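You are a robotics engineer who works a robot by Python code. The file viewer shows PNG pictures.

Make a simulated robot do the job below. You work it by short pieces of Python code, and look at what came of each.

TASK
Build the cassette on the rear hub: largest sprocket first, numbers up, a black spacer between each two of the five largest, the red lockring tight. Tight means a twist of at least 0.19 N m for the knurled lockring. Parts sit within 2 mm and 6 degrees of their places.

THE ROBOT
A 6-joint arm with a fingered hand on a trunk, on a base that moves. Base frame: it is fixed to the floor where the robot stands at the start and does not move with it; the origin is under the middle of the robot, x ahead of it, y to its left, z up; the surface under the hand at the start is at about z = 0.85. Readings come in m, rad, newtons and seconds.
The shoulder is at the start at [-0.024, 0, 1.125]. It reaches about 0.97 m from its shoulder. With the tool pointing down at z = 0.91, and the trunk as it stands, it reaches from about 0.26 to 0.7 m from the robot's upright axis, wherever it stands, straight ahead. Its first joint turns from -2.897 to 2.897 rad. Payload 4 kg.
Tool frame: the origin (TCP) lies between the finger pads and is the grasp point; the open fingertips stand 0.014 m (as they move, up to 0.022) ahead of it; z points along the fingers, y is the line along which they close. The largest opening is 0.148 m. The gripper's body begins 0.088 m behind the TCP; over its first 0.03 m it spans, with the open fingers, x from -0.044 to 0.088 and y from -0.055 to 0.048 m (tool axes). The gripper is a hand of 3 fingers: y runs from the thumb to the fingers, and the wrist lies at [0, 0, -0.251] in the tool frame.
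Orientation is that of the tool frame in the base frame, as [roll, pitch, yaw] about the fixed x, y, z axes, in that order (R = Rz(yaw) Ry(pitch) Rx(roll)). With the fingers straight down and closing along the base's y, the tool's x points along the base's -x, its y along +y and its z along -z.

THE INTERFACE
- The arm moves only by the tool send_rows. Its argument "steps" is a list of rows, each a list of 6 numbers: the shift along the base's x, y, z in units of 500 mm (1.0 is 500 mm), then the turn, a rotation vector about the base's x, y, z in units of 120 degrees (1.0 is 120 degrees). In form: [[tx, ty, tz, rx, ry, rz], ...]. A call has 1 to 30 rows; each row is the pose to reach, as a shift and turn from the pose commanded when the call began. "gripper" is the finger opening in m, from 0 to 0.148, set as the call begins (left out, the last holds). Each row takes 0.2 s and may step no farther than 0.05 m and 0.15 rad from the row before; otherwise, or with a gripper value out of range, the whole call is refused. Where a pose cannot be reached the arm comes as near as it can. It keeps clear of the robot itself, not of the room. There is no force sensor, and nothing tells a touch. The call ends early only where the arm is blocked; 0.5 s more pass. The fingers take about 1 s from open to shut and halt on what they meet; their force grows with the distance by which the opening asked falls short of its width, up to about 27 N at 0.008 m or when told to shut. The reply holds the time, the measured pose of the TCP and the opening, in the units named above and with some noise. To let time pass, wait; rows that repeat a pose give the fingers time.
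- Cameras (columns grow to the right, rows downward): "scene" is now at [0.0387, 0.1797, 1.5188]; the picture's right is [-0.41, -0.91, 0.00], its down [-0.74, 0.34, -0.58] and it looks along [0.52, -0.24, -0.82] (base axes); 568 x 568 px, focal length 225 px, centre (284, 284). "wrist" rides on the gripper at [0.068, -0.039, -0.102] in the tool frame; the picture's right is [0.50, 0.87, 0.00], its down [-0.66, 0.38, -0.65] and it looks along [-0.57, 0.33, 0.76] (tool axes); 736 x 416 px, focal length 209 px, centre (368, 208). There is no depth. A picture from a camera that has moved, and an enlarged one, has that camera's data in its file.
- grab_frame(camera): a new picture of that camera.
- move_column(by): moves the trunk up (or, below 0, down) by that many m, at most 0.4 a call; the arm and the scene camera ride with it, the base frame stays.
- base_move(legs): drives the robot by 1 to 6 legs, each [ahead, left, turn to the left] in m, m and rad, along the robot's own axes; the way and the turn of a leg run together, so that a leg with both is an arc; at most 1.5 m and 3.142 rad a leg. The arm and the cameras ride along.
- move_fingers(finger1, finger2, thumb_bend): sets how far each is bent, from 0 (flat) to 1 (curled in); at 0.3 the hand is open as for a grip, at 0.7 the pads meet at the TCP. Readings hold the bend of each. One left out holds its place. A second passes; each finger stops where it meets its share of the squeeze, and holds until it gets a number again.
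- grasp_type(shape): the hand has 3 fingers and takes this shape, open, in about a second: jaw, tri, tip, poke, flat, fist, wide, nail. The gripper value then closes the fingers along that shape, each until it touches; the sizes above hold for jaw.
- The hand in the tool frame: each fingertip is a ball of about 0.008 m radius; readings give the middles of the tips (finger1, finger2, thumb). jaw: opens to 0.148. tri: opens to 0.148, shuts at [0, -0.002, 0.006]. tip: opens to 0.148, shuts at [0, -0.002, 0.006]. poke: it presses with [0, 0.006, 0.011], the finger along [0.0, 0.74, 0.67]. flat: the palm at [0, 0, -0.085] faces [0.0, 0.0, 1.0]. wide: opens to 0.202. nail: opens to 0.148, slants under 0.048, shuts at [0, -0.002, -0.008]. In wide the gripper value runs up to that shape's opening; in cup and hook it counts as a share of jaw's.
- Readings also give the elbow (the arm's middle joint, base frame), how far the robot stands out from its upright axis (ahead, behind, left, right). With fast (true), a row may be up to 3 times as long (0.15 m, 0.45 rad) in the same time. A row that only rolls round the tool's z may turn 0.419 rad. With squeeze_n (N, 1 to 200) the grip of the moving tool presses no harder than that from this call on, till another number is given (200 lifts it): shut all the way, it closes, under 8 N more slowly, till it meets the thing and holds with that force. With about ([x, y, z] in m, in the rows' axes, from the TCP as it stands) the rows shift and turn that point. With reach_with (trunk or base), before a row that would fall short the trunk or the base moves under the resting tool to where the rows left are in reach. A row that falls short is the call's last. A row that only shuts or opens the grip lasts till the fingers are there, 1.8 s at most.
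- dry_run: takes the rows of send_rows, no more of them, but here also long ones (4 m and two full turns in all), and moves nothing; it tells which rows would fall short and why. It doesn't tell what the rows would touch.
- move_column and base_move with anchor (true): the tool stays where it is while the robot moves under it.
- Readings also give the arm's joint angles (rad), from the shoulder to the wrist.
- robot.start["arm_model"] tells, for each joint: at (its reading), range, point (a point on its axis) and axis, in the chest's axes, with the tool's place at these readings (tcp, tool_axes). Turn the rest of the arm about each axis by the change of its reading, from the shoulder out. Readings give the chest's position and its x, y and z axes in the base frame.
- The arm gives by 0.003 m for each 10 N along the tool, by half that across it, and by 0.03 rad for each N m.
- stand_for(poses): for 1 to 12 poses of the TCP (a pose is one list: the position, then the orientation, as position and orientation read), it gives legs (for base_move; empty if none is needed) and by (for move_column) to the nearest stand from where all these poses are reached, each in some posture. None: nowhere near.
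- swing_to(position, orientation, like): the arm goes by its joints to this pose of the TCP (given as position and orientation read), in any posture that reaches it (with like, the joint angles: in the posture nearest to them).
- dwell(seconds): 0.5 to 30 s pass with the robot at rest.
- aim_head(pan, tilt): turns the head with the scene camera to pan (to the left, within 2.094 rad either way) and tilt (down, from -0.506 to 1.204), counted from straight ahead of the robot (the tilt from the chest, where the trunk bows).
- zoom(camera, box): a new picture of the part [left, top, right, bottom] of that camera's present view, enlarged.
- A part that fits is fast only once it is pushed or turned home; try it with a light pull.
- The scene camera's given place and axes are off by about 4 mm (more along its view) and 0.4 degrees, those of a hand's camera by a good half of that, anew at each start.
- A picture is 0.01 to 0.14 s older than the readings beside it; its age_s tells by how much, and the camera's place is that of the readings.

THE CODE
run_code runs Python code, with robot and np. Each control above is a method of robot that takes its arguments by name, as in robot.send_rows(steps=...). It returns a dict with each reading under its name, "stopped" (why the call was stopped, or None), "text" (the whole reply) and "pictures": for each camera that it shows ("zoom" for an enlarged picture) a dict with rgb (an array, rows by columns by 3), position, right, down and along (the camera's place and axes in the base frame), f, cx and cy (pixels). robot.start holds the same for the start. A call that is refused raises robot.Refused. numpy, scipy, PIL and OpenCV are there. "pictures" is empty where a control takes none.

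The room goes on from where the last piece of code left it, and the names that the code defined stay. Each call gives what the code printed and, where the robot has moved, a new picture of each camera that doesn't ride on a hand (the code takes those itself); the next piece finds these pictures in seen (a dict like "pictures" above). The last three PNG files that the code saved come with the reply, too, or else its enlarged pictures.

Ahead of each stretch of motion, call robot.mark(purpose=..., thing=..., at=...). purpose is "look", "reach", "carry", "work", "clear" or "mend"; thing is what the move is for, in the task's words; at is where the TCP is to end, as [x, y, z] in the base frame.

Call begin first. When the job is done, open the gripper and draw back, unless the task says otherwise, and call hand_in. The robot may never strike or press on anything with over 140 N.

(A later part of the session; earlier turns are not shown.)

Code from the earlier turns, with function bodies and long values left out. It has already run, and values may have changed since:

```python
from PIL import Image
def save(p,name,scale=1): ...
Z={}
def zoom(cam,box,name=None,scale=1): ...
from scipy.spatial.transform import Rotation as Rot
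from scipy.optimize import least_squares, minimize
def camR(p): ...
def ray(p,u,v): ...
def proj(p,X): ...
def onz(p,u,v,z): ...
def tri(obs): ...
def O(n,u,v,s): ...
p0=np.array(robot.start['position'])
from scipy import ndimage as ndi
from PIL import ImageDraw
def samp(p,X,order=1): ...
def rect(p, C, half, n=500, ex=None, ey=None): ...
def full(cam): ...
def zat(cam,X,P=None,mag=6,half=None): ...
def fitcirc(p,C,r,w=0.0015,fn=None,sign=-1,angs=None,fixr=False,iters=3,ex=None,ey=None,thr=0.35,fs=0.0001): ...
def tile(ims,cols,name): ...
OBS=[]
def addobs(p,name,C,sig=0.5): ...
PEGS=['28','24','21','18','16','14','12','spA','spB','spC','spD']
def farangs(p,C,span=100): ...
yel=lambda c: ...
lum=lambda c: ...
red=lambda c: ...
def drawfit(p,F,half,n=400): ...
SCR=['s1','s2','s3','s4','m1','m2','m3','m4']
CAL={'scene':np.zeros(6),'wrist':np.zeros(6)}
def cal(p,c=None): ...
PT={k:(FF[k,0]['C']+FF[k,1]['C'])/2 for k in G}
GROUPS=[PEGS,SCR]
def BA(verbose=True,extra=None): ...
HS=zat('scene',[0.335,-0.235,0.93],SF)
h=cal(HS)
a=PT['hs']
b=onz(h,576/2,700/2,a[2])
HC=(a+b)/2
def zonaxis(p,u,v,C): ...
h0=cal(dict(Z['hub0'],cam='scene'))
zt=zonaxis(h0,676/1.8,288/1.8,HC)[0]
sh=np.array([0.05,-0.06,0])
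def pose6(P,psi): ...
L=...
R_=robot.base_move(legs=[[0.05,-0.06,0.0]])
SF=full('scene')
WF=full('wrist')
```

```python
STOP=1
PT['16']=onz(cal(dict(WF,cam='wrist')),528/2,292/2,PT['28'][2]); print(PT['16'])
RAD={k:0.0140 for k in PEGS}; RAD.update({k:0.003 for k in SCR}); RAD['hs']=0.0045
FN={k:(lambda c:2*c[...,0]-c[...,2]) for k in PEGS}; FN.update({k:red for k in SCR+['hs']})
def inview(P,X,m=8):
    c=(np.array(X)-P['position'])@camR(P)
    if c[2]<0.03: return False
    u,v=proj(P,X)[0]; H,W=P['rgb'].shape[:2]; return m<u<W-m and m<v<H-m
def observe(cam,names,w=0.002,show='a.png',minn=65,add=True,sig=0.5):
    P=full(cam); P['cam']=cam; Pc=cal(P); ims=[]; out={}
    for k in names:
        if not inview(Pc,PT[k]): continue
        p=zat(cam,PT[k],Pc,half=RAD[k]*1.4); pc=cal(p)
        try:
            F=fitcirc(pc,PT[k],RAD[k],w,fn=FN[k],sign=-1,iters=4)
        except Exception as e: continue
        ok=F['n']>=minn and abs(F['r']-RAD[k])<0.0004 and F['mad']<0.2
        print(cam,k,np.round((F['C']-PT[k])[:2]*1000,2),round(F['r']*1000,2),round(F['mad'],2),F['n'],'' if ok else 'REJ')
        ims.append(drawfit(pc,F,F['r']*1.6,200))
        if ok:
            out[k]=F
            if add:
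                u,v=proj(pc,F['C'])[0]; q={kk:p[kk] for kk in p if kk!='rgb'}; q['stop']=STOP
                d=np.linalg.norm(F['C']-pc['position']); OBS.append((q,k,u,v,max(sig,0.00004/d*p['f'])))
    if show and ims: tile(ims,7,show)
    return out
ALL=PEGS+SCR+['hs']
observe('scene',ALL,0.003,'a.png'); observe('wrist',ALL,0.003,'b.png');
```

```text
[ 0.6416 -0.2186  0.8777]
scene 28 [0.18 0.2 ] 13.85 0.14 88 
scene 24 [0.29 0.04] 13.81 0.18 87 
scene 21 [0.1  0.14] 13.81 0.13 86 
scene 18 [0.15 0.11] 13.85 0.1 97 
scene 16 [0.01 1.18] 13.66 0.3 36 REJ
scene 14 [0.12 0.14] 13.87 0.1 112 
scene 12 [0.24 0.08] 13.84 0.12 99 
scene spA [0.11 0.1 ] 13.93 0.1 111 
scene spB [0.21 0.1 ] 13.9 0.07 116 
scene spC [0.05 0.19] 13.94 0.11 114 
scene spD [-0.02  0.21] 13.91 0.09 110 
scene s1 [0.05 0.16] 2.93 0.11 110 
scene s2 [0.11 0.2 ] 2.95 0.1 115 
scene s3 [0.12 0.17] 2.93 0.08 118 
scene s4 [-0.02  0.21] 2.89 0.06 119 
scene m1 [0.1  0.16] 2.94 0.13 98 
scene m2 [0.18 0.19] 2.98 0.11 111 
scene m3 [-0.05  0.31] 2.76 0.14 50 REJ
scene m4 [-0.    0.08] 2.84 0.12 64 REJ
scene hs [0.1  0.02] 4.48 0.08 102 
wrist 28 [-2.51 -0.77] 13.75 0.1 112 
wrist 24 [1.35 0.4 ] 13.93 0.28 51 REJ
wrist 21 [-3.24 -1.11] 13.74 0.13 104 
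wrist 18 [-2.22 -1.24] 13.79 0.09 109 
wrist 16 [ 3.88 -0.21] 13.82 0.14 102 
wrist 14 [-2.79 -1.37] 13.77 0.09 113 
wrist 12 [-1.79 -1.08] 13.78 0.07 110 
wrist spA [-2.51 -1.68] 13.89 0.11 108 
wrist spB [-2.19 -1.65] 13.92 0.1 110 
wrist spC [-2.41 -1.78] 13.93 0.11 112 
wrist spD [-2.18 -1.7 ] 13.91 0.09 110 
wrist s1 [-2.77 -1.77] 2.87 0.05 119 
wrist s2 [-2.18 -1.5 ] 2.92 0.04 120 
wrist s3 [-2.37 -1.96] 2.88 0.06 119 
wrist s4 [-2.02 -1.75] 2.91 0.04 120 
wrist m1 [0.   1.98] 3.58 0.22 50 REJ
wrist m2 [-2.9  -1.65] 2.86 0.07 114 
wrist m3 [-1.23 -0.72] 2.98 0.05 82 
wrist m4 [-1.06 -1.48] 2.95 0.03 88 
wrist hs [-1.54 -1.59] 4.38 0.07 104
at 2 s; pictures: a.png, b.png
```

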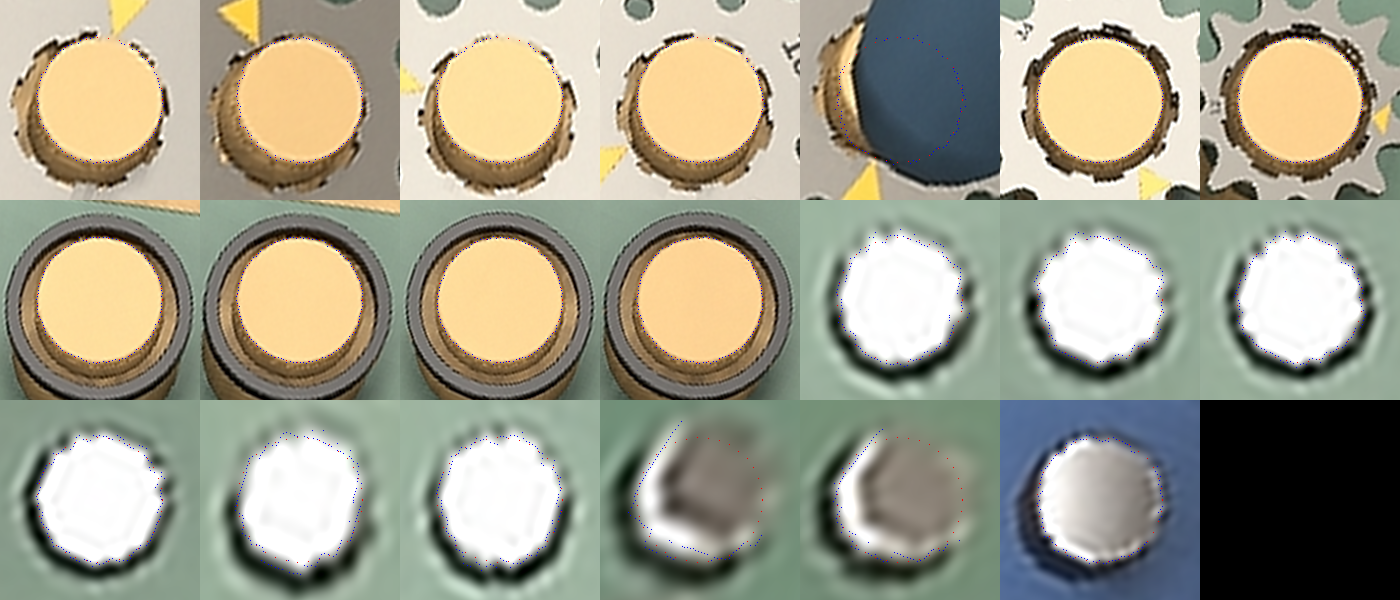

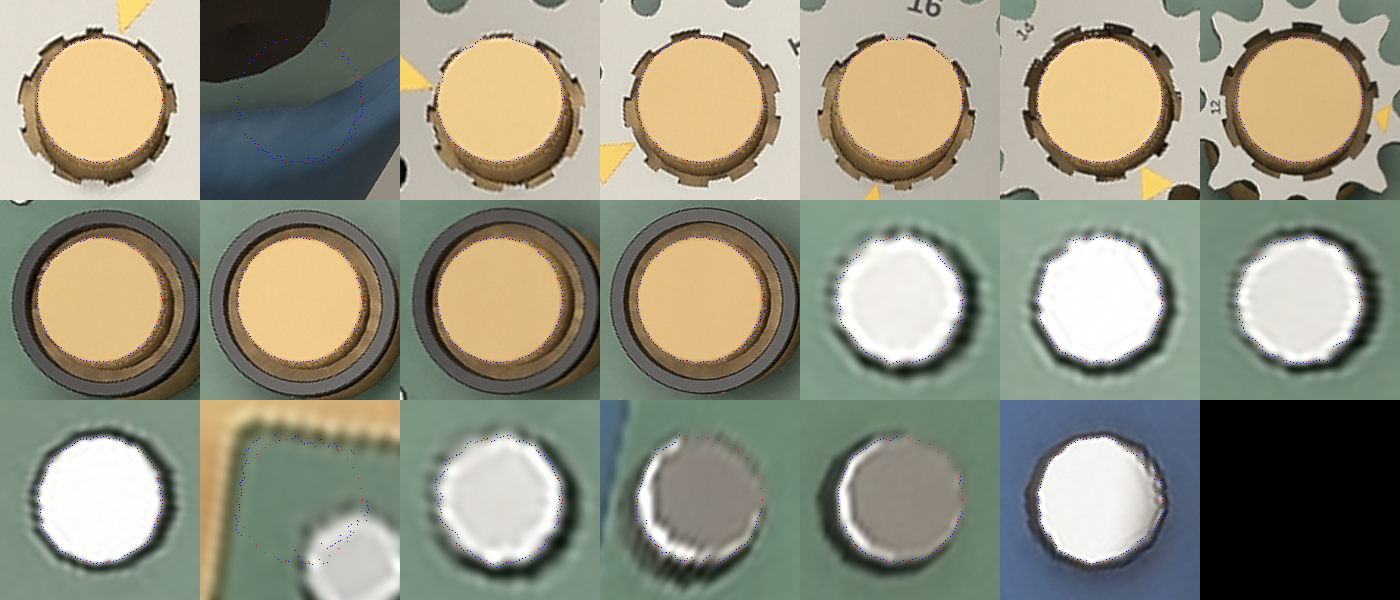

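```python
from scipy.sparse import lil_matrix
NUI={}   # (cam,stop)->6
READ={0:robot.start,1:R_}
def cal(p,c=None,stop=None):
    c=CAL[p['cam']].copy() if c is None else c
    st=p.get('stop',STOP) if stop is None else stop
    c=c+NUI.get((p['cam'],st),0)
    R=camR(p); R2=R@Rot.from_rotvec(c[3:6]).as_matrix()
    q=dict(p); q['position']=np.array(p['position'])+R@c[:3]; q['right'],q['down'],q['along']=R2.T; return q
SIGN={'scene':np.array([.00015]*3+[.0002]*3),'wrist':np.array([.0005]*3+[.002]*3)}
def BA(verbose=1,extra=None):
    names=sorted({o[1] for o in OBS}); idx={n:i for i,n in enumerate(names)}
    views=sorted({(o[0]['cam'],o[0]['stop']) for o in OBS}); vi={v:i for i,v in enumerate(views)}; nv=len(views)
    x0=np.concatenate([CAL['scene'],CAL['wrist'],np.concatenate([NUI.get(v,np.zeros(6)) for v in views]),np.concatenate([PT[n] for n in names])])
    Rs=np.array([camR(o[0]) for o in OBS]); Ts=np.array([o[0]['position'] for o in OBS]); isw=np.array([o[0]['cam']=='wrist' for o in OBS]).astype(int)
    V=np.array([vi[o[0]['cam'],o[0]['stop']] for o in OBS]); sg=np.array([SIGN[v[0]] for v in views])
    K=np.array([[o[0]['f'],o[0]['cx'],o[0]['cy'],o[2],o[3],o[4]] for o in OBS]); I=np.array([idx[o[1]] for o in OBS]); b=12+6*nv
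    def rp(x):
        X=x[b:].reshape(-1,3); c=np.einsum('nij,ni->nj',Rs,X[I]-Ts)
        cc=x[:12].reshape(2,6)[isw]+x[12:b].reshape(-1,6)[V]
        c=Rot.from_rotvec(cc[:,3:]).inv().apply(c-cc[:,:3])
        return (K[:,:1]*c[:,:2]/c[:,2:]+K[:,1:3]-K[:,3:5]),c
    def f(x):
        X=x[b:].reshape(-1,3); e,_=rp(x); e=(e/K[:,5:]).ravel(); e=np.sign(e)*np.sqrt(2*4*(np.sqrt(1+e**2/4)-1))
        r=[e,x[:6]/[.003,.003,.005,.005,.005,.005],x[6:12]/[.0018,.0018,.003,.003,.003,.003],(x[12:b].reshape(-1,6)/sg).ravel(),(x[b:]-x0[b:])/0.05]
        for g in GROUPS:
            z=np.array([X[idx[n],2] for n in g if n in idx]); r.append((z-z.mean())/0.0001)
        if extra: r.append(extra({n:X[idx[n]] for n in names}))
        return np.concatenate(r)
    o=least_squares(f,x0,x_scale=1e-3,max_nfev=30)
    cov=np.linalg.pinv(o.jac.T@o.jac); sd=np.sqrt(np.diag(cov))
    CAL['scene']=o.x[:6];CAL['wrist']=o.x[6:12]
    for v in views: NUI[v]=o.x[12:b].reshape(-1,6)[vi[v]]
    for n in names: PT[n]=o.x[b:].reshape(-1,3)[idx[n]]
    e,c=rp(o.x)
    if verbose:
        print('scene',np.round(o.x[:6]*1000,2),'sd',np.round(sd[:6]*1000,2));print('wrist',np.round(o.x[6:12]*1000,2),'sd',np.round(sd[6:12]*1000,2));print('rms px',np.sqrt((e**2).mean()),'cost',o.cost,len(OBS))
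        for v in views[-8:]: print(v,np.round(NUI[v]*1000,2))
    if verbose>1:
        for n in names: print(n,PT[n],'sd',np.round(sd[b:].reshape(-1,3)[idx[n]]*1000,2), 'res mm',np.round(np.linalg.norm(e[I==idx[n]],axis=1)/K[I==idx[n],0]*c[I==idx[n],2]*1000,2))
BA(2)
print(R_['position'],R_['orientation'])
```

```text
scene [-0.1   0.62  1.56  5.07  6.58 -3.07] sd [1.88 1.76 2.54 1.32 1.89 2.01]
wrist [-0.07  0.22 -0.58  0.54  1.05  0.51] sd [1.59 1.57 2.39 1.96 2.06 2.05]
rms px 0.07115054128294195 cost 4.88774950232515 75
('scene', 0) [-0.02 -0.01 -0.01  0.03 -0.01 -0.01]
('scene', 1) [ 0.02  0.01  0.01 -0.02  0.02  0.  ]
('wrist', 0) [-0.06 -0.24 -0.13  1.98  0.67 -1.13]
('wrist', 1) [ 0.05  0.26  0.12 -1.74 -0.2   1.35]
12 [ 0.5232 -0.1658  0.8779] sd [2.28 2.06 2.78] res mm [0.05 0.02 0.06 0.02]
14 [0.5571 0.0715 0.8779] sd [2.33 2.04 2.78] res mm [0.08 0.02 0.03 0.04]
16 [ 0.6467 -0.2185  0.8779] sd [2.6  2.23 2.78] res mm [0.]
18 [ 0.5401 -0.0472  0.8779] sd [2.28 1.98 2.78] res mm [0.03 0.05 0.01 0.05]
21 [0.6848 0.0484 0.8779] sd [2.64 2.14 2.78] res mm [0.06 0.04 0.02 0.02]
24 [ 0.6299 -0.337   0.8779] sd [2.62 2.5  2.78] res mm [0.16 0.03 0.04]
28 [ 0.6651 -0.0901  0.8779] sd [2.59 2.11 2.78] res mm [0.07 0.05 0.04 0.01]
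hs [ 0.3456 -0.174   0.8556] sd [2.08 1.98 2.88] res mm [0.13 0.02 0.05 0.05]
lock [ 0.5056 -0.2837  0.8862] sd [2.78 2.73 4.03] res mm [0.01 0.  ]
m1 [0.7469 0.0861 0.858 ] sd [2.87 2.26 2.83] res mm [0.01 0.01 0.01]
m2 [0.5271 0.1171 0.858 ] sd [2.3  2.07 2.83] res mm [0.08 0.04 0.07 0.04]
m3 [ 0.6785 -0.3923  0.858 ] sd [2.84 2.74 2.83] res mm [0.14 0.04 0.02]
m4 [ 0.4591 -0.3612  0.858 ] sd [2.3  2.5  2.83] res mm [0.05 0.03 0.  ]
s1 [0.4697 0.1252 0.858 ] sd [2.2  2.04 2.83] res mm [0.08 0.03 0.02 0.04]
s2 [ 0.4505 -0.0103  0.858 ] sd [2.15 1.93 2.83] res mm [0.09 0.04 0.04 0.02]
s3 [0.3391 0.1436 0.858 ] sd [2.08 2.   2.83] res mm [0.07 0.03 0.03 0.04]
s4 [0.3199 0.0081 0.858 ] sd [2.04 1.87 2.83] res mm [0.03 0.01 0.07 0.02]
spA [0.4397 0.0981 0.8779] sd [2.13 1.98 2.78] res mm [0.03 0.03 0.05 0.02]
spB [0.4292 0.0239 0.8779] sd [2.11 1.91 2.78] res mm [0.04 0.06 0.06 0.07]
spC [0.3605 0.1093 0.8779] sd [2.06 1.95 2.78] res mm [0.04 0.08 0.01 0.05]
spD [0.3501 0.0351 0.8779] sd [2.04 1.88 2.78] res mm [0.04 0.05 0.07 0.04]
[0.3965, -0.0701, 1.2571] [-3.141, 0.001, -3.141]
at 2 s; pictures: none, as the robot has not moved
```

```python
SPR=['28','24','21','18','16','14','12']
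WF=full('wrist');WF['cam']='wrist';SF=full('scene');SF['cam']='scene'
def polar(p,C,r0,r1,nr=200,na=1440,ex=np.array([1.,0,0]),ey=np.array([0,1.,0])):
    a=np.arange(na)/na*2*np.pi; r=np.linspace(r0,r1,nr)
    X=np.array(C)+r[:,None,None]*(np.cos(a)[None,:,None]*ex+np.sin(a)[None,:,None]*ey)
    return samp(p,X,order=1),r,a
def tri_angle(p,C,rmin=0.017,rmax=0.03,**kw):
    im,r,a=polar(p,C,rmin,rmax,80,1440,**kw); im=np.nan_to_num(im)
    m=(im[...,0]>150)&(im[...,2]<0.62*im[...,0])&(im[...,1]>0.72*im[...,0])
    lab,n=ndi.label(np.concatenate([m,m],1)); 
    if n==0: return None
    k=np.argmax(ndi.sum(lab>0,lab,range(1,n+1)))+1; ii,jj=np.nonzero(lab==k)
    z=(r[ii]**2*np.exp(1j*a[jj%1440])).sum()/r[ii].sum(); return np.degrees(np.angle(z)),abs(z)
ims=[];TOP={}
for k in SPR:
    N=int(k); Ro=0.0127/(2*np.sin(np.pi/N))+0.003
    C=PT[k]-[0,0,0.0025]
    pw=cal(zat('wrist',C,cal(WF),half=Ro*1.1)); ps=cal(zat('scene',C,cal(SF),half=Ro*1.1))
    TOP[k]=(pw,ps)
    print(k,Ro,tri_angle(pw,C),tri_angle(ps,C))
    p=pw if k!='24' else ps
    im,r,a=polar(p,C,0.013,Ro+0.004,200,1440); ims.append(np.nan_to_num(im[::-1]).astype(np.uint8))
tile(ims,1,'a.png')
```

```text
28 0.05971441711691622 (np.float64(-16.184539712320614), np.float64(0.023866091745868012)) (np.float64(-15.236305160396105), np.float64(0.023421441475706184))
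24 0.05164923960468148 None (np.float64(26.756660093990526), np.float64(0.023216299774628153))
21 0.04560536398778333 (np.float64(72.56630057861098), np.float64(0.023226302993173655)) (np.float64(73.62296570416113), np.float64(0.023834366314797323))
18 0.039568192567962075 (np.float64(119.52225858324785), np.float64(0.02389969498826261)) (np.float64(119.46267099044503), np.float64(0.024406709456332772))
16 0.03554902618631713 (np.float64(164.8958367887853), np.float64(0.024688412896442108)) (np.float64(164.13825023606537), np.float64(0.02484838285370541))
14 0.031536640967211836 (np.float64(-148.58036169456287), np.float64(0.02062807343278268)) (np.float64(-146.2657929690329), np.float64(0.020411352929087245))
12 0.027534515987742335 (np.float64(-99.0059491308061), np.float64(0.019007459416846274)) (np.float64(-97.11610116272558), np.float64(0.019584388701395717))
at 2 s; pictures: a.png
```

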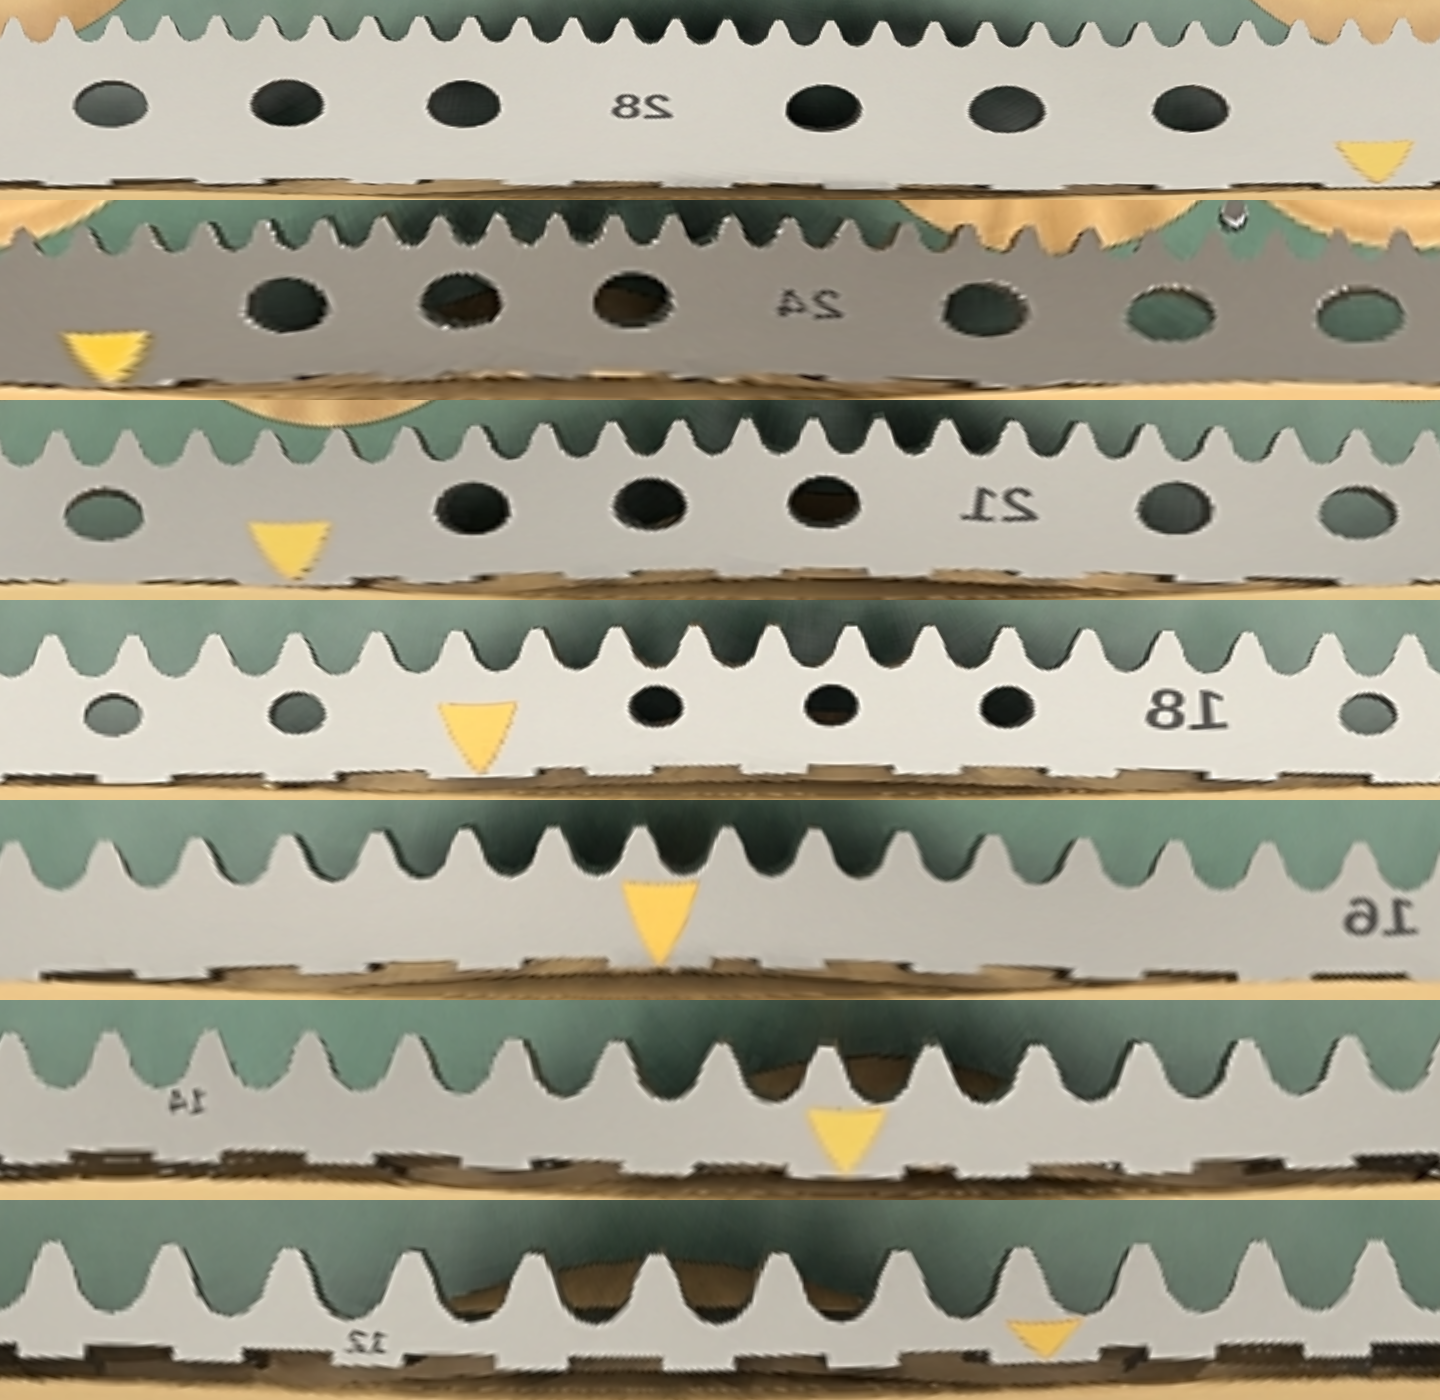

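```python
R0=np.diag([-1.,1,-1])
def Rz(d): return Rot.from_rotvec([0,0,np.radians(d)]).as_matrix()
def readR(r): return Rot.from_euler('xyz',r['orientation']).as_matrix()
CMD=dict(p=np.array([0.3960,-0.0693,1.2575]),psi=0.0,tilt=np.zeros(2))   # commanded pose as I track it
LOG=[]
def cmdR(psi,tilt): return Rot.from_rotvec([tilt[0],tilt[1],0]).as_matrix()@Rz(psi)@R0
def send(poses,gripper=None,dry=False,**kw):
    # poses: list of (p,psi,tilt)
    global STOP,R_
    for i in range(0,len(poses),30):
        ch=poses[i:i+30]; Rc=cmdR(CMD['psi'],CMD['tilt']); rows=[]
        for p,psi,tl in ch:
            rv=Rot.from_matrix(cmdR(psi,tl)@Rc.T).as_rotvec(); dpsi=np.radians(psi-CMD['psi'])
            if abs(dpsi)>3.0 and rv[2]*dpsi<0:
                n=np.linalg.norm(rv); rv=rv/n*(n-2*np.pi)
            rows.append([*map(float,(np.array(p)-CMD['p'])/0.5),*map(float,rv/np.radians(120))])
        if dry: print(robot.dry_run(steps=rows)['text']); return
        a=dict(kw); 
        if gripper is not None and i==0: a['gripper']=float(gripper)
        R_=robot.send_rows(steps=rows,**a)
        CMD['p'],CMD['psi'],CMD['tilt']=np.array(ch[-1][0],float),float(ch[-1][1]),np.array(ch[-1][2],float)
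        STOP+=1; READ[STOP]=R_; LOG.append((STOP,dict(CMD),R_))
        if R_['stopped']: print('STOPPED',R_['stopped'],R_['text']); break
    er=Rot.from_matrix(readR(R_)@cmdR(CMD['psi'],CMD['tilt']).T).as_rotvec()
    print('stop',STOP,'t',R_['t'],'cmd',CMD['p'],round(CMD['psi'],2),'read-cmd mm',np.round((np.array(R_['position'])-CMD['p'])*1000,1),'mrad',np.round(er*1000,1),'w',R_['width'],'q',R_['joint angles'],'chest',R_['chest position'])
    print('  tips',R_['fingertips'],R_['bend'])
    extra=[l for l in R_['text'].split('\n') if ':' not in l or l.split(':')[0] not in R_]
    if extra: print(extra)
    return R_
def path(ctrl,psi=None,tilt=None,vmax=0.045,wmax=0.14,turn=(0,1),nmin=2,acc=0.35):
    # B-spline through control polygon from the commanded pose; turn = share of the way in which the hand turns
    from scipy.interpolate import BSpline
    P=np.array([CMD['p']]+[np.array(c,float) for c in ctrl]); k=min(3,len(P)-1)
    kn=np.r_[np.zeros(k),np.linspace(0,1,len(P)-k+1),np.ones(k)]; u=np.linspace(0,1,1001); X=BSpline(kn,P,k)(u)
    s=np.r_[0,np.cumsum(np.linalg.norm(np.diff(X,axis=0),axis=1))]; sn=s/s[-1] if s[-1]>1e-6 else u
    psi=CMD['psi'] if psi is None else psi; tilt=CMD['tilt'] if tilt is None else np.array(tilt)
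    t=np.clip((sn-turn[0])/(turn[1]-turn[0]),0,1); t=0.5*t+0.5*t*t*(3-2*t)
    A=CMD['psi']+(psi-CMD['psi'])*t; T=CMD['tilt']+(tilt-CMD['tilt'])*t[:,None]
    c=np.r_[0,np.cumsum(np.maximum(np.maximum(np.diff(s)/vmax,np.hypot(np.abs(np.diff(np.radians(A))),np.linalg.norm(np.diff(T,axis=0),axis=1))/wmax),1e-9))]
    n=nmin
    while True:
        i=np.arange(n)+1; v=np.minimum(1,np.minimum(i*acc+0.05,(n+1-i)*acc-0.05))
        if v.sum()>=c[-1]: break
        n+=1
    cc=np.cumsum(v)/v.sum()*c[-1]
    return [(np.array([np.interp(x,c,X[:,j]) for j in range(3)]),float(np.interp(x,c,A)),np.array([np.interp(x,c,T[:,j]) for j in range(2)])) for x in cc]
tgt=np.array([PT['28'][0],PT['28'][1],0.945])
pl=path([[0.58,-0.085,1.17],tgt+[0,0,0.12],tgt],psi=-27.1)
print(len(pl)); send(pl,dry=True)
robot.mark(purpose='reach',thing='largest sprocket (28)',at=[float(tgt[0]),float(tgt[1]),0.885])
send(pl,gripper=0.132)
WF=full('wrist'); save(WF,'a.png',2); print(WF['position'])
```

```text
12
every row is in reach
fingertips at the last pose, as now bent (base frame): [[0.621, -0.021, 0.939], [0.747, -0.085, 0.94], [0.628, -0.163, 0.94]]
stop 2 t 4.4 cmd [ 0.6651 -0.0901  0.945 ] -27.1 read-cmd mm [-0.8  2.7 -0.9] mrad [-1.   1.6  3.4] w 0.1295 q [0.045, 0.773, 0.0, 1.168, 0.007, 1.072, -1.15] chest [-0.0042, -0.0601, 1.1295]
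  tips [[0.0643, 0.0367, 0.0065], [-0.0639, 0.0376, 0.0058], [-0.0001, -0.0744, 0.0062]] [0.34, 0.34, 0.35]
[ 0.5858 -0.092   1.0444]
at 4 s; pictures: scene, a.png
```

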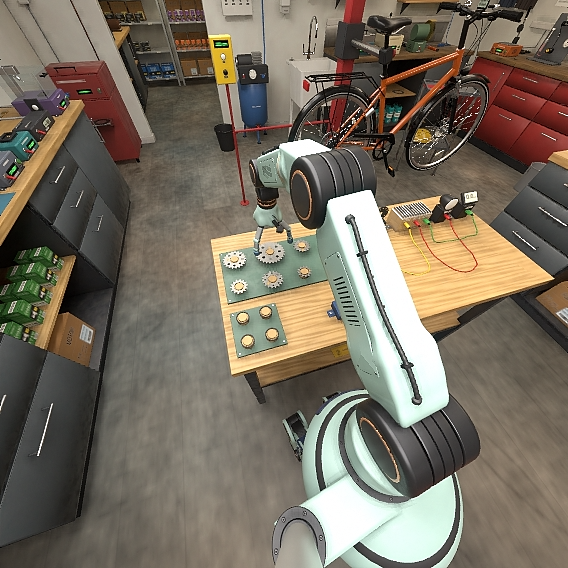

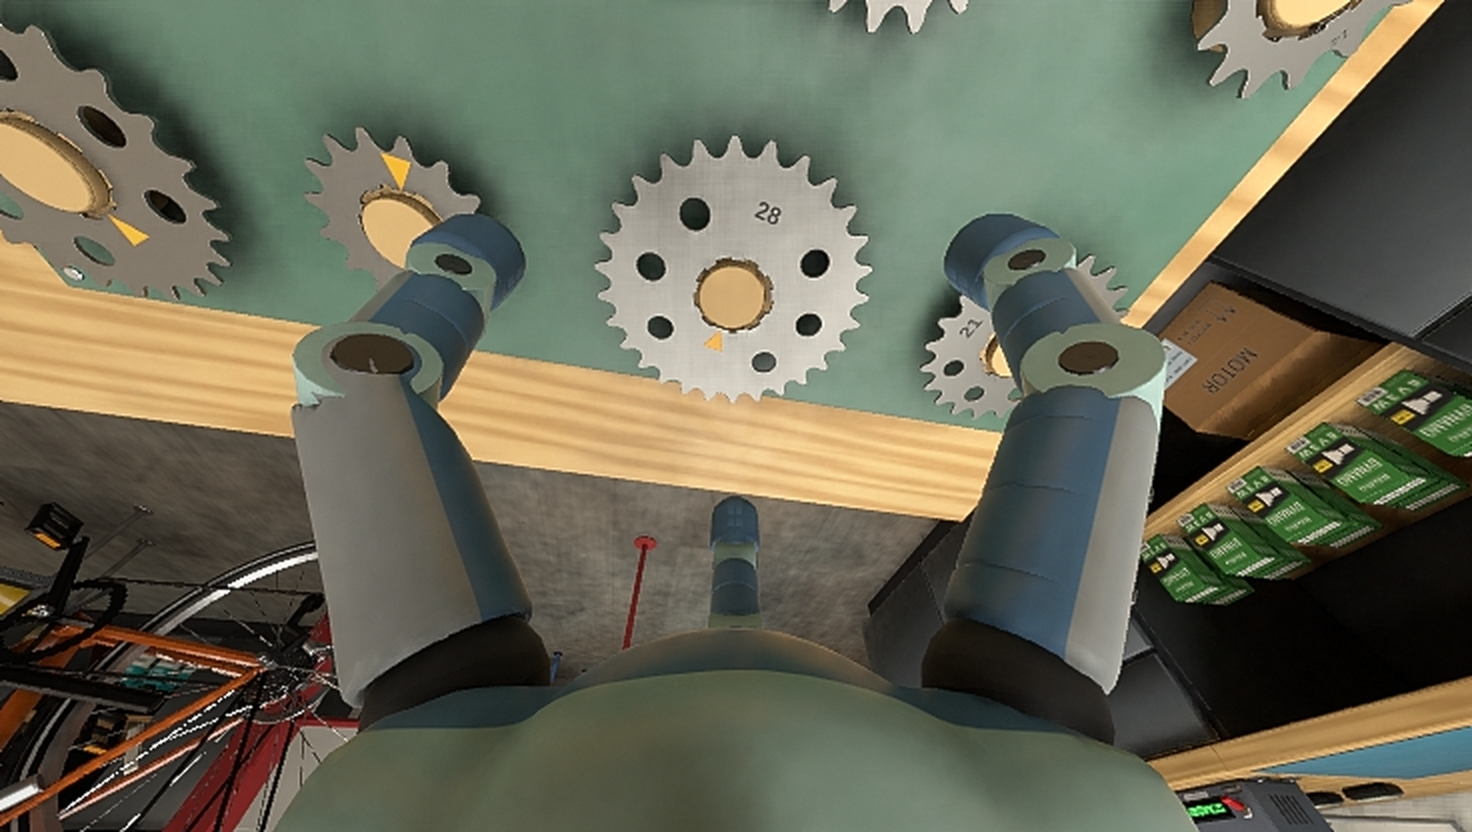

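```python
observe('wrist',['28','24','16','m3','m1'],0.003,'b.png',minn=55); observe('scene',ALL,0.001,None)
BA(1)
WF=full('wrist');WF['cam']='wrist'
C=PT['28']-[0,0,0.0025]
pw=zat('wrist',C,cal(WF),half=0.058); pw['stop']=STOP; pc=zat('wrist',C,cal(WF),half=0.02); pc['stop']=STOP
print(pw['f'],pc['f'])
tile([rect(cal(pw),C,0.065,800),rect(cal(pc),C,0.022,800)],2,'a.png')
H28=(pw,pc)
```

```text
wrist 28 [-1.37  0.75] 13.76 0.11 118 
wrist 24 [-0.78  2.13] 13.58 0.1 52 REJ
wrist 16 [-1.02  1.5 ] 13.6 0.04 73 
wrist m3 [-0.81  2.18] 2.92 0.07 118 
wrist m1 [7.11 7.63] 11.43 0.23 66 REJ
scene 28 [0.04 0.03] 13.74 0.17 91 
scene 24 [-0.13  0.36] 13.72 0.32 41 REJ
scene 21 [ 0.12 -0.  ] 13.79 0.15 80 
scene 18 [0.04 0.  ] 13.89 0.17 93 
scene 16 [ 0.28 -0.03] 13.84 0.16 90 
scene 14 [ 0.07 -0.05] 13.85 0.11 108 
scene 12 [ 0.07 -0.13] 13.74 0.1 109 
scene spA [ 0.05 -0.05] 13.9 0.09 110 
scene spB [ 0.12 -0.01] 13.88 0.09 112 
scene spC [ 0.1  -0.03] 13.89 0.1 106 
scene spD [-0.11  0.05] 13.93 0.11 110 
scene s1 [ 0.1  -0.02] 2.94 0.1 118 
scene s2 [0.08 0.  ] 2.84 0.07 112 
scene s3 [ 0.05 -0.  ] 2.92 0.07 120 
scene s4 [ 0.   -0.02] 2.87 0.07 120 
scene m1 [ 0.09 -0.03] 3.06 0.11 105 
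scene m2 [0.16 0.05] 3.01 0.11 107 
scene m3 [0.24 0.06] 2.38 0.13 57 REJ
scene m4 [0.88 1.41] 3.65 0.16 55 REJ
scene hs [ 0.1  -0.11] 4.46 0.08 95 
scene [-1.12  1.15  1.54  4.58  6.63 -4.02] sd [1.66 1.58 2.3  1.12 1.41 1.77]
wrist [0.35 0.8  0.27 1.25 1.55 0.35] sd [1.36 1.46 2.07 1.77 1.64 1.88]
rms px 0.07595968589355907 cost 6.492452369522672 95
('scene', 0) [-0.02  0.   -0.02  0.02 -0.01 -0.01]
('scene', 1) [ 0.02 -0.01  0.01  0.01  0.02 -0.  ]
('scene', 2) [-0.    0.01  0.01 -0.02  0.    0.  ]
('wrist', 0) [ 0.04 -0.38 -0.15  2.39  1.12 -1.42]
('wrist', 1) [ 0.1   0.17  0.22 -1.32  0.22  0.96]
('wrist', 2) [-0.11  0.27 -0.07 -0.52 -0.64  0.61]
619.9 1239.8
at 4 s; pictures: b.png, a.png
```

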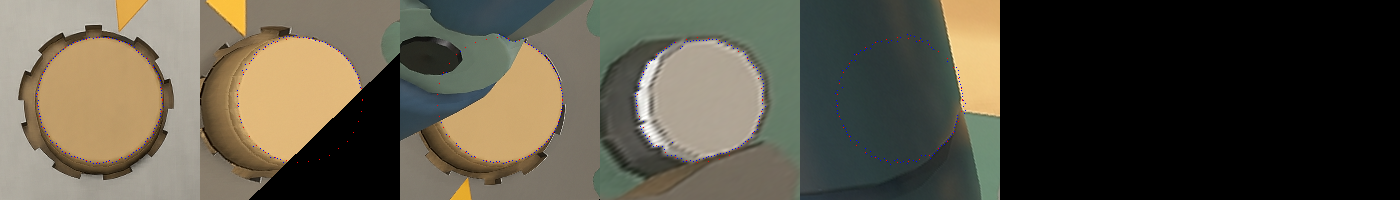

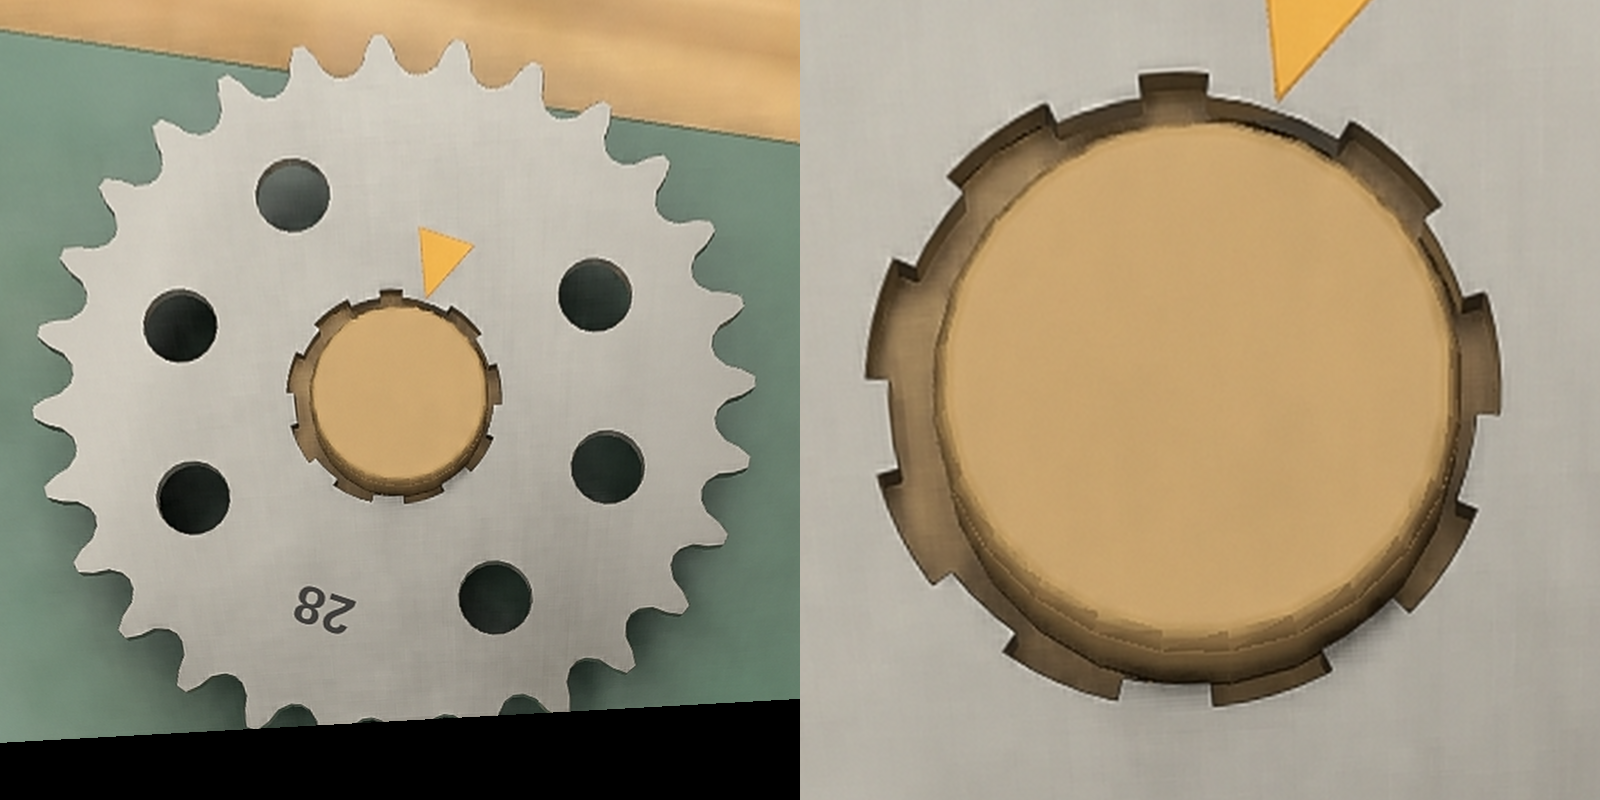

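```python
pwc=cal(pw); pcc=cal(pc); ps=cal(zat('scene',C,cal(dict(full('scene'),cam='scene')),half=0.06))
hs=[]
for j,a in enumerate([45,90,135,225,270,315]):
    c0=C+np.array([0.0003,0.001,0])+0.0365*np.array([np.cos(np.radians(a-16.2)),np.sin(np.radians(a-16.2)),0])
    obs=[]
    for p in (pwc,ps,TOP['28'][0]):
        F=fitcirc(p,c0,0.006,0.0015,fn=red,sign=1,iters=4); obs.append((p,*proj(p,F['C'])[0]))
        if p is pwc: hs.append(F['C']); print(a,F['C'],round(F['r']*1000,2),round(F['mad'],3),F['n'],end=' ')
    print(tri(obs))
hs=np.array(hs); c=hs.mean(0); z=(hs[:,0]-c[0])+1j*(hs[:,1]-c[1]); print(c,np.abs(z),np.degrees(np.angle(z))-np.array([45,90,135,-135,-90,-45]))
th=np.mean(np.degrees(np.angle(z))-np.array([45,90,135,-135,-90,-45]))
ex=Rz(th)[:,0];ey=Rz(th)[:,1]
im,r,a=polar(pcc,c,0.015,0.019,200,1440,ex,ey); im2,r2,a2=polar(pwc,c,0.050,0.060,200,1440,ex,ey)
tile([np.nan_to_num(im[::-1]).astype(np.uint8),np.nan_to_num(im2[::-1]).astype(np.uint8)],1,'a.png')
g=ndi.gaussian_filter1d(im[...,2],2,axis=0,order=1); rb=r[g.argmax(0)]
print('tab',np.median(rb[rb<0.0168]),'notch',np.median(rb[rb>0.0168]))
line=np.interp(0.0168,r,np.arange(200)); v=im[int(line),:,2]; m=v>110; e=np.nonzero(m!=np.roll(m,1))[0]/4; print(e-.125)
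g=-ndi.gaussian_filter1d(np.nan_to_num(im2[...,2],nan=170),2,axis=0,order=1); rt=r2[g.argmax(0)]
ph=((np.degrees(a2)+5)/(360/28)+.5)%1-.5
import matplotlib; matplotlib.use('Agg'); import matplotlib.pyplot as plt
plt.figure(figsize=(10,5)); plt.scatter(ph,rt*1000,c=a2,s=6); plt.grid(); plt.savefig('b.png'); plt.close()
```

```text
45 [ 0.6987 -0.0715  0.8743] 6.01 0.047 120 (array([ 0.7006, -0.0718,  0.8718]), [np.float64(0.65), np.float64(0.14), np.float64(0.78)])
90 [ 0.6775 -0.0533  0.8743] 5.98 0.045 120 (array([ 0.6787, -0.0534,  0.8725]), [np.float64(0.56), np.float64(0.27), np.float64(0.81)])
135 [ 0.6495 -0.0554  0.8743] 5.97 0.04 120 (array([ 0.6503, -0.0555,  0.8727]), [np.float64(0.51), np.float64(0.31), np.float64(0.8)])
225 [ 0.6333 -0.1045  0.8743] 5.98 0.035 119 (array([ 0.6342, -0.1051,  0.8722]), [np.float64(0.59), np.float64(0.23), np.float64(0.77)])
270 [ 0.6545 -0.1228  0.8743] 5.99 0.031 120 (array([ 0.6561, -0.1237,  0.8715]), [np.float64(0.61), np.float64(0.24), np.float64(0.69)])
315 [ 0.6825 -0.1207  0.8743] 5.98 0.034 120 (array([ 0.685 , -0.1218,  0.8707]), [np.float64(0.63), np.float64(0.16), np.float64(0.58)])
[ 0.666  -0.088   0.8743] [0.0366 0.0366 0.0366 0.0366 0.0366 0.0366] [-18.2543 -18.3013 -18.2026 -18.2524 -18.2936 -18.2319]
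tab 0.016206030150753767 notch 0.01751256281407035
[  0.125  13.375  26.375  43.625  66.375  83.625 106.375 123.875 146.625 163.625 186.625 203.375 226.625 227.125 233.125 233.875 235.375 236.125 236.625
 237.375 237.875 238.125 241.375 241.875 242.875 243.375 266.375 283.625 306.375 323.625 346.375 359.625]
Traceback (most recent call last):
  File "code18", line 21, in <module>
    import matplotlib; matplotlib.use('Agg'); import matplotlib.pyplot as plt
    ^^^^^^^^^^^^^^^^^
ModuleNotFoundError: No module named 'matplotlib'
at 4 s; pictures: a.png
```

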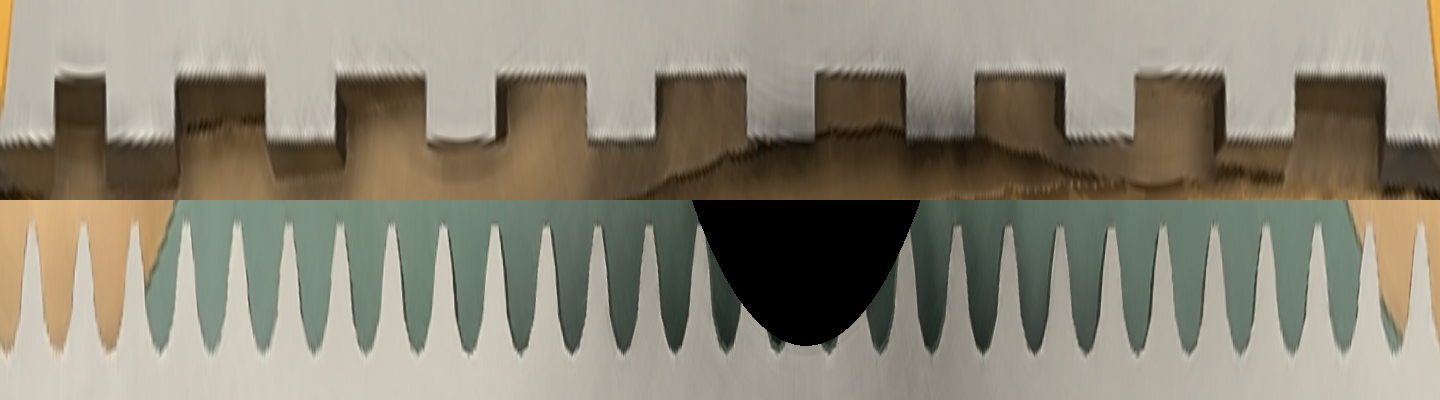

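```python
def cal(p,c=None,stop=None):
    if 'raw' in p: p=dict(p,**p['raw'])
    q=dict(p); q['raw']={k:p[k] for k in('position','right','down','along')}
    c=CAL[p['cam']].copy() if c is None else c
    st=p.get('stop',STOP) if stop is None else stop; q['stop']=st
    c=c+NUI.get((p['cam'],st),0)
    R=camR(p); R2=R@Rot.from_rotvec(c[3:6]).as_matrix()
    q['position']=np.array(p['position'])+R@c[:3]; q['right'],q['down'],q['along']=R2.T; return q
_zat=zat
def shot(cam,X,half=None,mag=6):
    P=full(cam); P['cam']=cam; p=_zat(cam,X,cal(P),mag=mag,half=half); p['stop']=STOP; return cal(p)
ok=~np.isnan(im2[...,2]).any(0)
b=np.digitize(np.abs(ph),np.linspace(0,.5,21))-1
prof=[(round(np.abs(ph)[ok&(b==i)].mean(),3),round(np.median(rt[ok&(b==i)])*1000,2),round(np.median(rt[ok&(b==i)&(ph>0)])*1000,2),round(np.median(rt[ok&(b==i)&(ph<0)])*1000,2)) for i in range(20)]
for x in prof: print(*x)
```

```text
0.012 58.74 58.74 58.74
0.037 58.74 58.74 58.69
0.062 58.69 58.69 58.69
0.088 58.17 58.14 58.19
0.112 57.69 57.74 57.64
0.137 57.19 57.19 57.21
0.162 56.63 56.58 56.66
0.188 55.65 55.5 55.73
0.213 54.82 54.77 54.87
0.237 54.12 54.1 54.12
0.262 53.82 53.87 53.77
0.287 53.57 53.47 53.57
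0.313 53.22 53.22 53.22
0.338 52.96 52.96 52.96
0.362 52.71 52.71 52.71
0.387 52.56 52.56 52.56
0.412 52.51 52.51 52.51
0.437 52.46 52.46 52.41
0.463 52.36 52.36 52.36
0.487 52.26 52.31 52.26
at 4 s; pictures: none, as the robot has not moved
```

```python
TABS=[(-13.6,13.4)]+[(26.4+40*i,43.6+40*i) for i in range(8)]
HOLES={'28':(0.0366,0.006)}
TOFF={}
def pol(r,a): a=np.radians(a); return np.array([r*np.cos(a),r*np.sin(a)])
def segpts(A,B,n,m=0.2):
    d=B-A; nn=np.array([d[1],-d[0]])/np.linalg.norm(d); return [(A+d*t,nn) for t in (np.linspace(m,1-m,n) if n>1 else [0.5])]
def model(k):
    # points, outward normals (away from the metal), group ; part frame: x = key
    M=[]
    if k.startswith('sp'):
        for a in np.arange(0,360,3): M+= [(pol(SP_RO,a),pol(1,a),1),(pol(SP_RI,a),-pol(1,a),0)]
    else:
        N=int(k); Rp=0.0127/(2*np.sin(np.pi/N))+TOFF.get(k,0)
        for i,(a0,a1) in enumerate(TABS):
            a2=TABS[(i+1)%9][0]+(360 if i==8 else 0)
            for a in np.arange(a0+2.5,a1-2,3): M.append((pol(.0162,a),-pol(1,a),0))
            for a in np.arange(a1+2.5,a2-2,3): M.append((pol(.0175,a),-pol(1,a),0))
            for rr in (.0166,.0169,.0171): M+=[(pol(rr,a1),pol(1,a1+90),0),(pol(rr,a0),pol(1,a0-90),0)]
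        pr=[(-.5,-4.45),(-.365,-4.05),(-.23,-2.5),(-.16,0),(-.065,2.0),(.065,2.0),(.16,0),(.23,-2.5),(.365,-4.05),(.5,-4.45)]
        for t in range(N):
            V=[pol(Rp+h/1000,-5+(t+f)*360/N) for f,h in pr]
            for A,B in zip(V[:-1],V[1:]): M+=[(a,b,1) for a,b in segpts(A,B,1)]
        if k in HOLES:
            for h in (45,90,135,225,270,315):
                for a in np.arange(0,360,15): M.append((pol(HOLES[k][0],h)+pol(HOLES[k][1],a),-pol(1,a),2))
    return np.array([m[0] for m in M]),np.array([m[1] for m in M]),np.array([m[2] for m in M])
def poseR(th,tilt): return Rot.from_rotvec([tilt[0],tilt[1],0]).as_matrix()@Rz(th)
def edges(p,X,Nn,w,fs=None,mincon=14):
    n=41; s=np.linspace(-w,w,n); v=samp(p,X[:,None]+Nn[:,None]*s[None,:,None])
    ok=~np.isnan(v).any((1,2)); v=np.nan_to_num(v)
    px=np.linalg.norm(X.mean(0)-p['position'])/p['f']
    g=ndi.gaussian_filter1d(v,max(1,0.6*px/(s[1]-s[0])),axis=1,order=1,mode='nearest'); gm=np.linalg.norm(g,axis=2)
    mx=gm.max(1,keepdims=True); pk=(gm[:,1:-1]>=gm[:,:-2])&(gm[:,1:-1]>=gm[:,2:])&(gm[:,1:-1]>0.55*mx)
    k=pk.argmax(1)+1; i=np.arange(len(k)); a,b,c=gm[i,k-1],gm[i,k],gm[i,k+1]
    e=s[k]+np.clip(0.5*(a-c)/np.minimum(a-2*b+c,-1e-9),-1,1)*(s[1]-s[0])
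    ins=v[:,2]; con=np.abs(v.max(1)-v.min(1)).max(1)
    grey=(ins.max(1)-ins.min(1))<0.22*ins.max(1)+4
    ok&=pk.any(1)&(con>mincon)&grey
    return e,ok
def fitpart(k,pics,C,th,tilt=(0,0),free=(1,1,1,1,1,1),ws=(0.002,0.0012,0.0008,0.0006,0.0005),groups=(0,1,2),show=None,verbose=True,prior=None,mdl=None):
    m,nn,g=mdl or model(k); sel=np.isin(g,groups); m=np.c_[m[sel],np.zeros(sel.sum())]; nn=np.c_[nn[sel],np.zeros(sel.sum())]; g=g[sel]
    x=np.array([*C,np.radians(th),*tilt],float); free=np.array(free,bool); x00=x.copy()
    for w in ws:
        R=poseR(np.degrees(x[3]),x[4:]); X=x[:3]+m@R.T; Nn=nn@R.T; D=[]
        for p in pics:
            px=np.linalg.norm(x[:3]-p['position'])/p['f']
            e,ok=edges(p,X,Nn,max(w,2.5*px)); E=X+Nn*e[:,None]; d=E-p['position']
            D.append((np.array(p['position']),d[ok],m[ok],nn[ok],max(0.00005,0.3*px),g[ok],E[ok]))
        def f(y,raw=False):
            z=x.copy(); z[free]=y; R=poseR(np.degrees(z[3]),z[4:]); out=[]
            for o,d,mm,n2,sg,_,_ in D:
                ol=(o-z[:3])@R; dl=d@R; q=ol+dl*(-ol[2]/dl[:,2])[:,None]
                r=((q-mm)*n2).sum(1); out.append(r if raw else r/sg)
            if raw: return out
            r=np.concatenate(out); r=np.sign(r)*np.sqrt(np.log1p((r/1.5)**2))*1.5
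            return r if prior is None else np.r_[r,(z-x00)/np.array(prior)]
        o=least_squares(f,x[free],x_scale=1e-3); x[free]=o.x
    res=f(o.x,True); sd=np.zeros(6); sd[free]=np.sqrt(np.diag(np.linalg.pinv(o.jac.T@o.jac)))
    if verbose:
        print(k,'C',np.round(x[:3]*1000,2),'th',round(np.degrees(x[3]),2),'tilt deg',np.round(np.degrees(x[4:]),2),'sd',np.round(sd*1000,2))
        for r,d in zip(res,D): print('   ',[(int(gg),int((np.abs(r[d[5]==gg])<2.5*d[4]).sum()),int((g==gg).sum()),round(float(np.median(r[d[5]==gg]))*1000,3),round(float(np.median(np.abs(r[d[5]==gg])))*1000,3)) for gg in np.unique(d[5])])
    if show:
        ims=[]; R=poseR(np.degrees(x[3]),x[4:]); half=np.linalg.norm(m,axis=1).max()*1.15; n=700
        for p in pics:
            im=Image.fromarray(rect(p,x[:3],half,n,R[:,0],R[:,1])); d=ImageDraw.Draw(im)
            for q in m: u,v=n/2-q[1]/half*n/2,n/2-q[0]/half*n/2; d.ellipse((u-1.3,v-1.3,u+.3,v+.3),fill=(255,0,0))
            ims.append(np.array(im))
        tile(ims,min(2,len(ims)),show)
    return dict(C=x[:3].copy(),th=np.degrees(x[3]),tilt=x[4:].copy(),R=poseR(np.degrees(x[3]),x[4:]))
C=np.array([0.666,-0.088,0.8743])
pw=shot('wrist',C,0.065); pc=shot('wrist',C,0.02); ps=shot('scene',C,0.06)
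F=fitpart('28',[pw,pc],C,-18.25)
F=fitpart('28',[ps],C,-18.25,free=(1,1,0,1,0,0))
F=fitpart('28',[pw,pc,ps],C,-18.25,free=(1,1,1,1,0,0),show='a.png')
print(PT['28'])
```

```text
28 C [666.03 -88.03 874.16] th -18.24 tilt deg [ 0.04 -0.18] sd [0.01 0.   0.02 0.15 0.34 0.4 ]
    [(0, 160, 161, 0.015, 0.027), (1, 245, 252, 0.01, 0.038), (2, 144, 144, 0.033, 0.049)]
    [(0, 161, 161, -0.01, 0.018), (1, 59, 252, -0.018, 0.021), (2, 116, 144, -0.005, 0.029)]
28 C [665.3 -87.6 874.3] th -18.2 tilt deg [0. 0.] sd [0.02 0.02 0.   0.4  0.   0.  ]
    [(0, 138, 161, -0.086, 0.148), (1, 197, 252, 0.244, 0.27), (2, 134, 144, 0.058, 0.155)]
28 C [666.06 -88.01 874.09] th -18.26 tilt deg [0. 0.] sd [0.01 0.   0.02 0.11 0.   0.  ]
    [(0, 160, 161, 0.001, 0.029), (1, 240, 252, 0.043, 0.052), (2, 144, 144, 0.034, 0.048)]
    [(0, 161, 161, -0.024, 0.029), (1, 57, 252, 0.009, 0.022), (2, 115, 144, -0.005, 0.033)]
    [(0, 102, 161, -0.186, 0.41), (1, 117, 252, 0.133, 0.489), (2, 77, 144, 0.068, 0.439)]
[ 0.6654 -0.089   0.8768]
at 4 s; pictures: a.png
```

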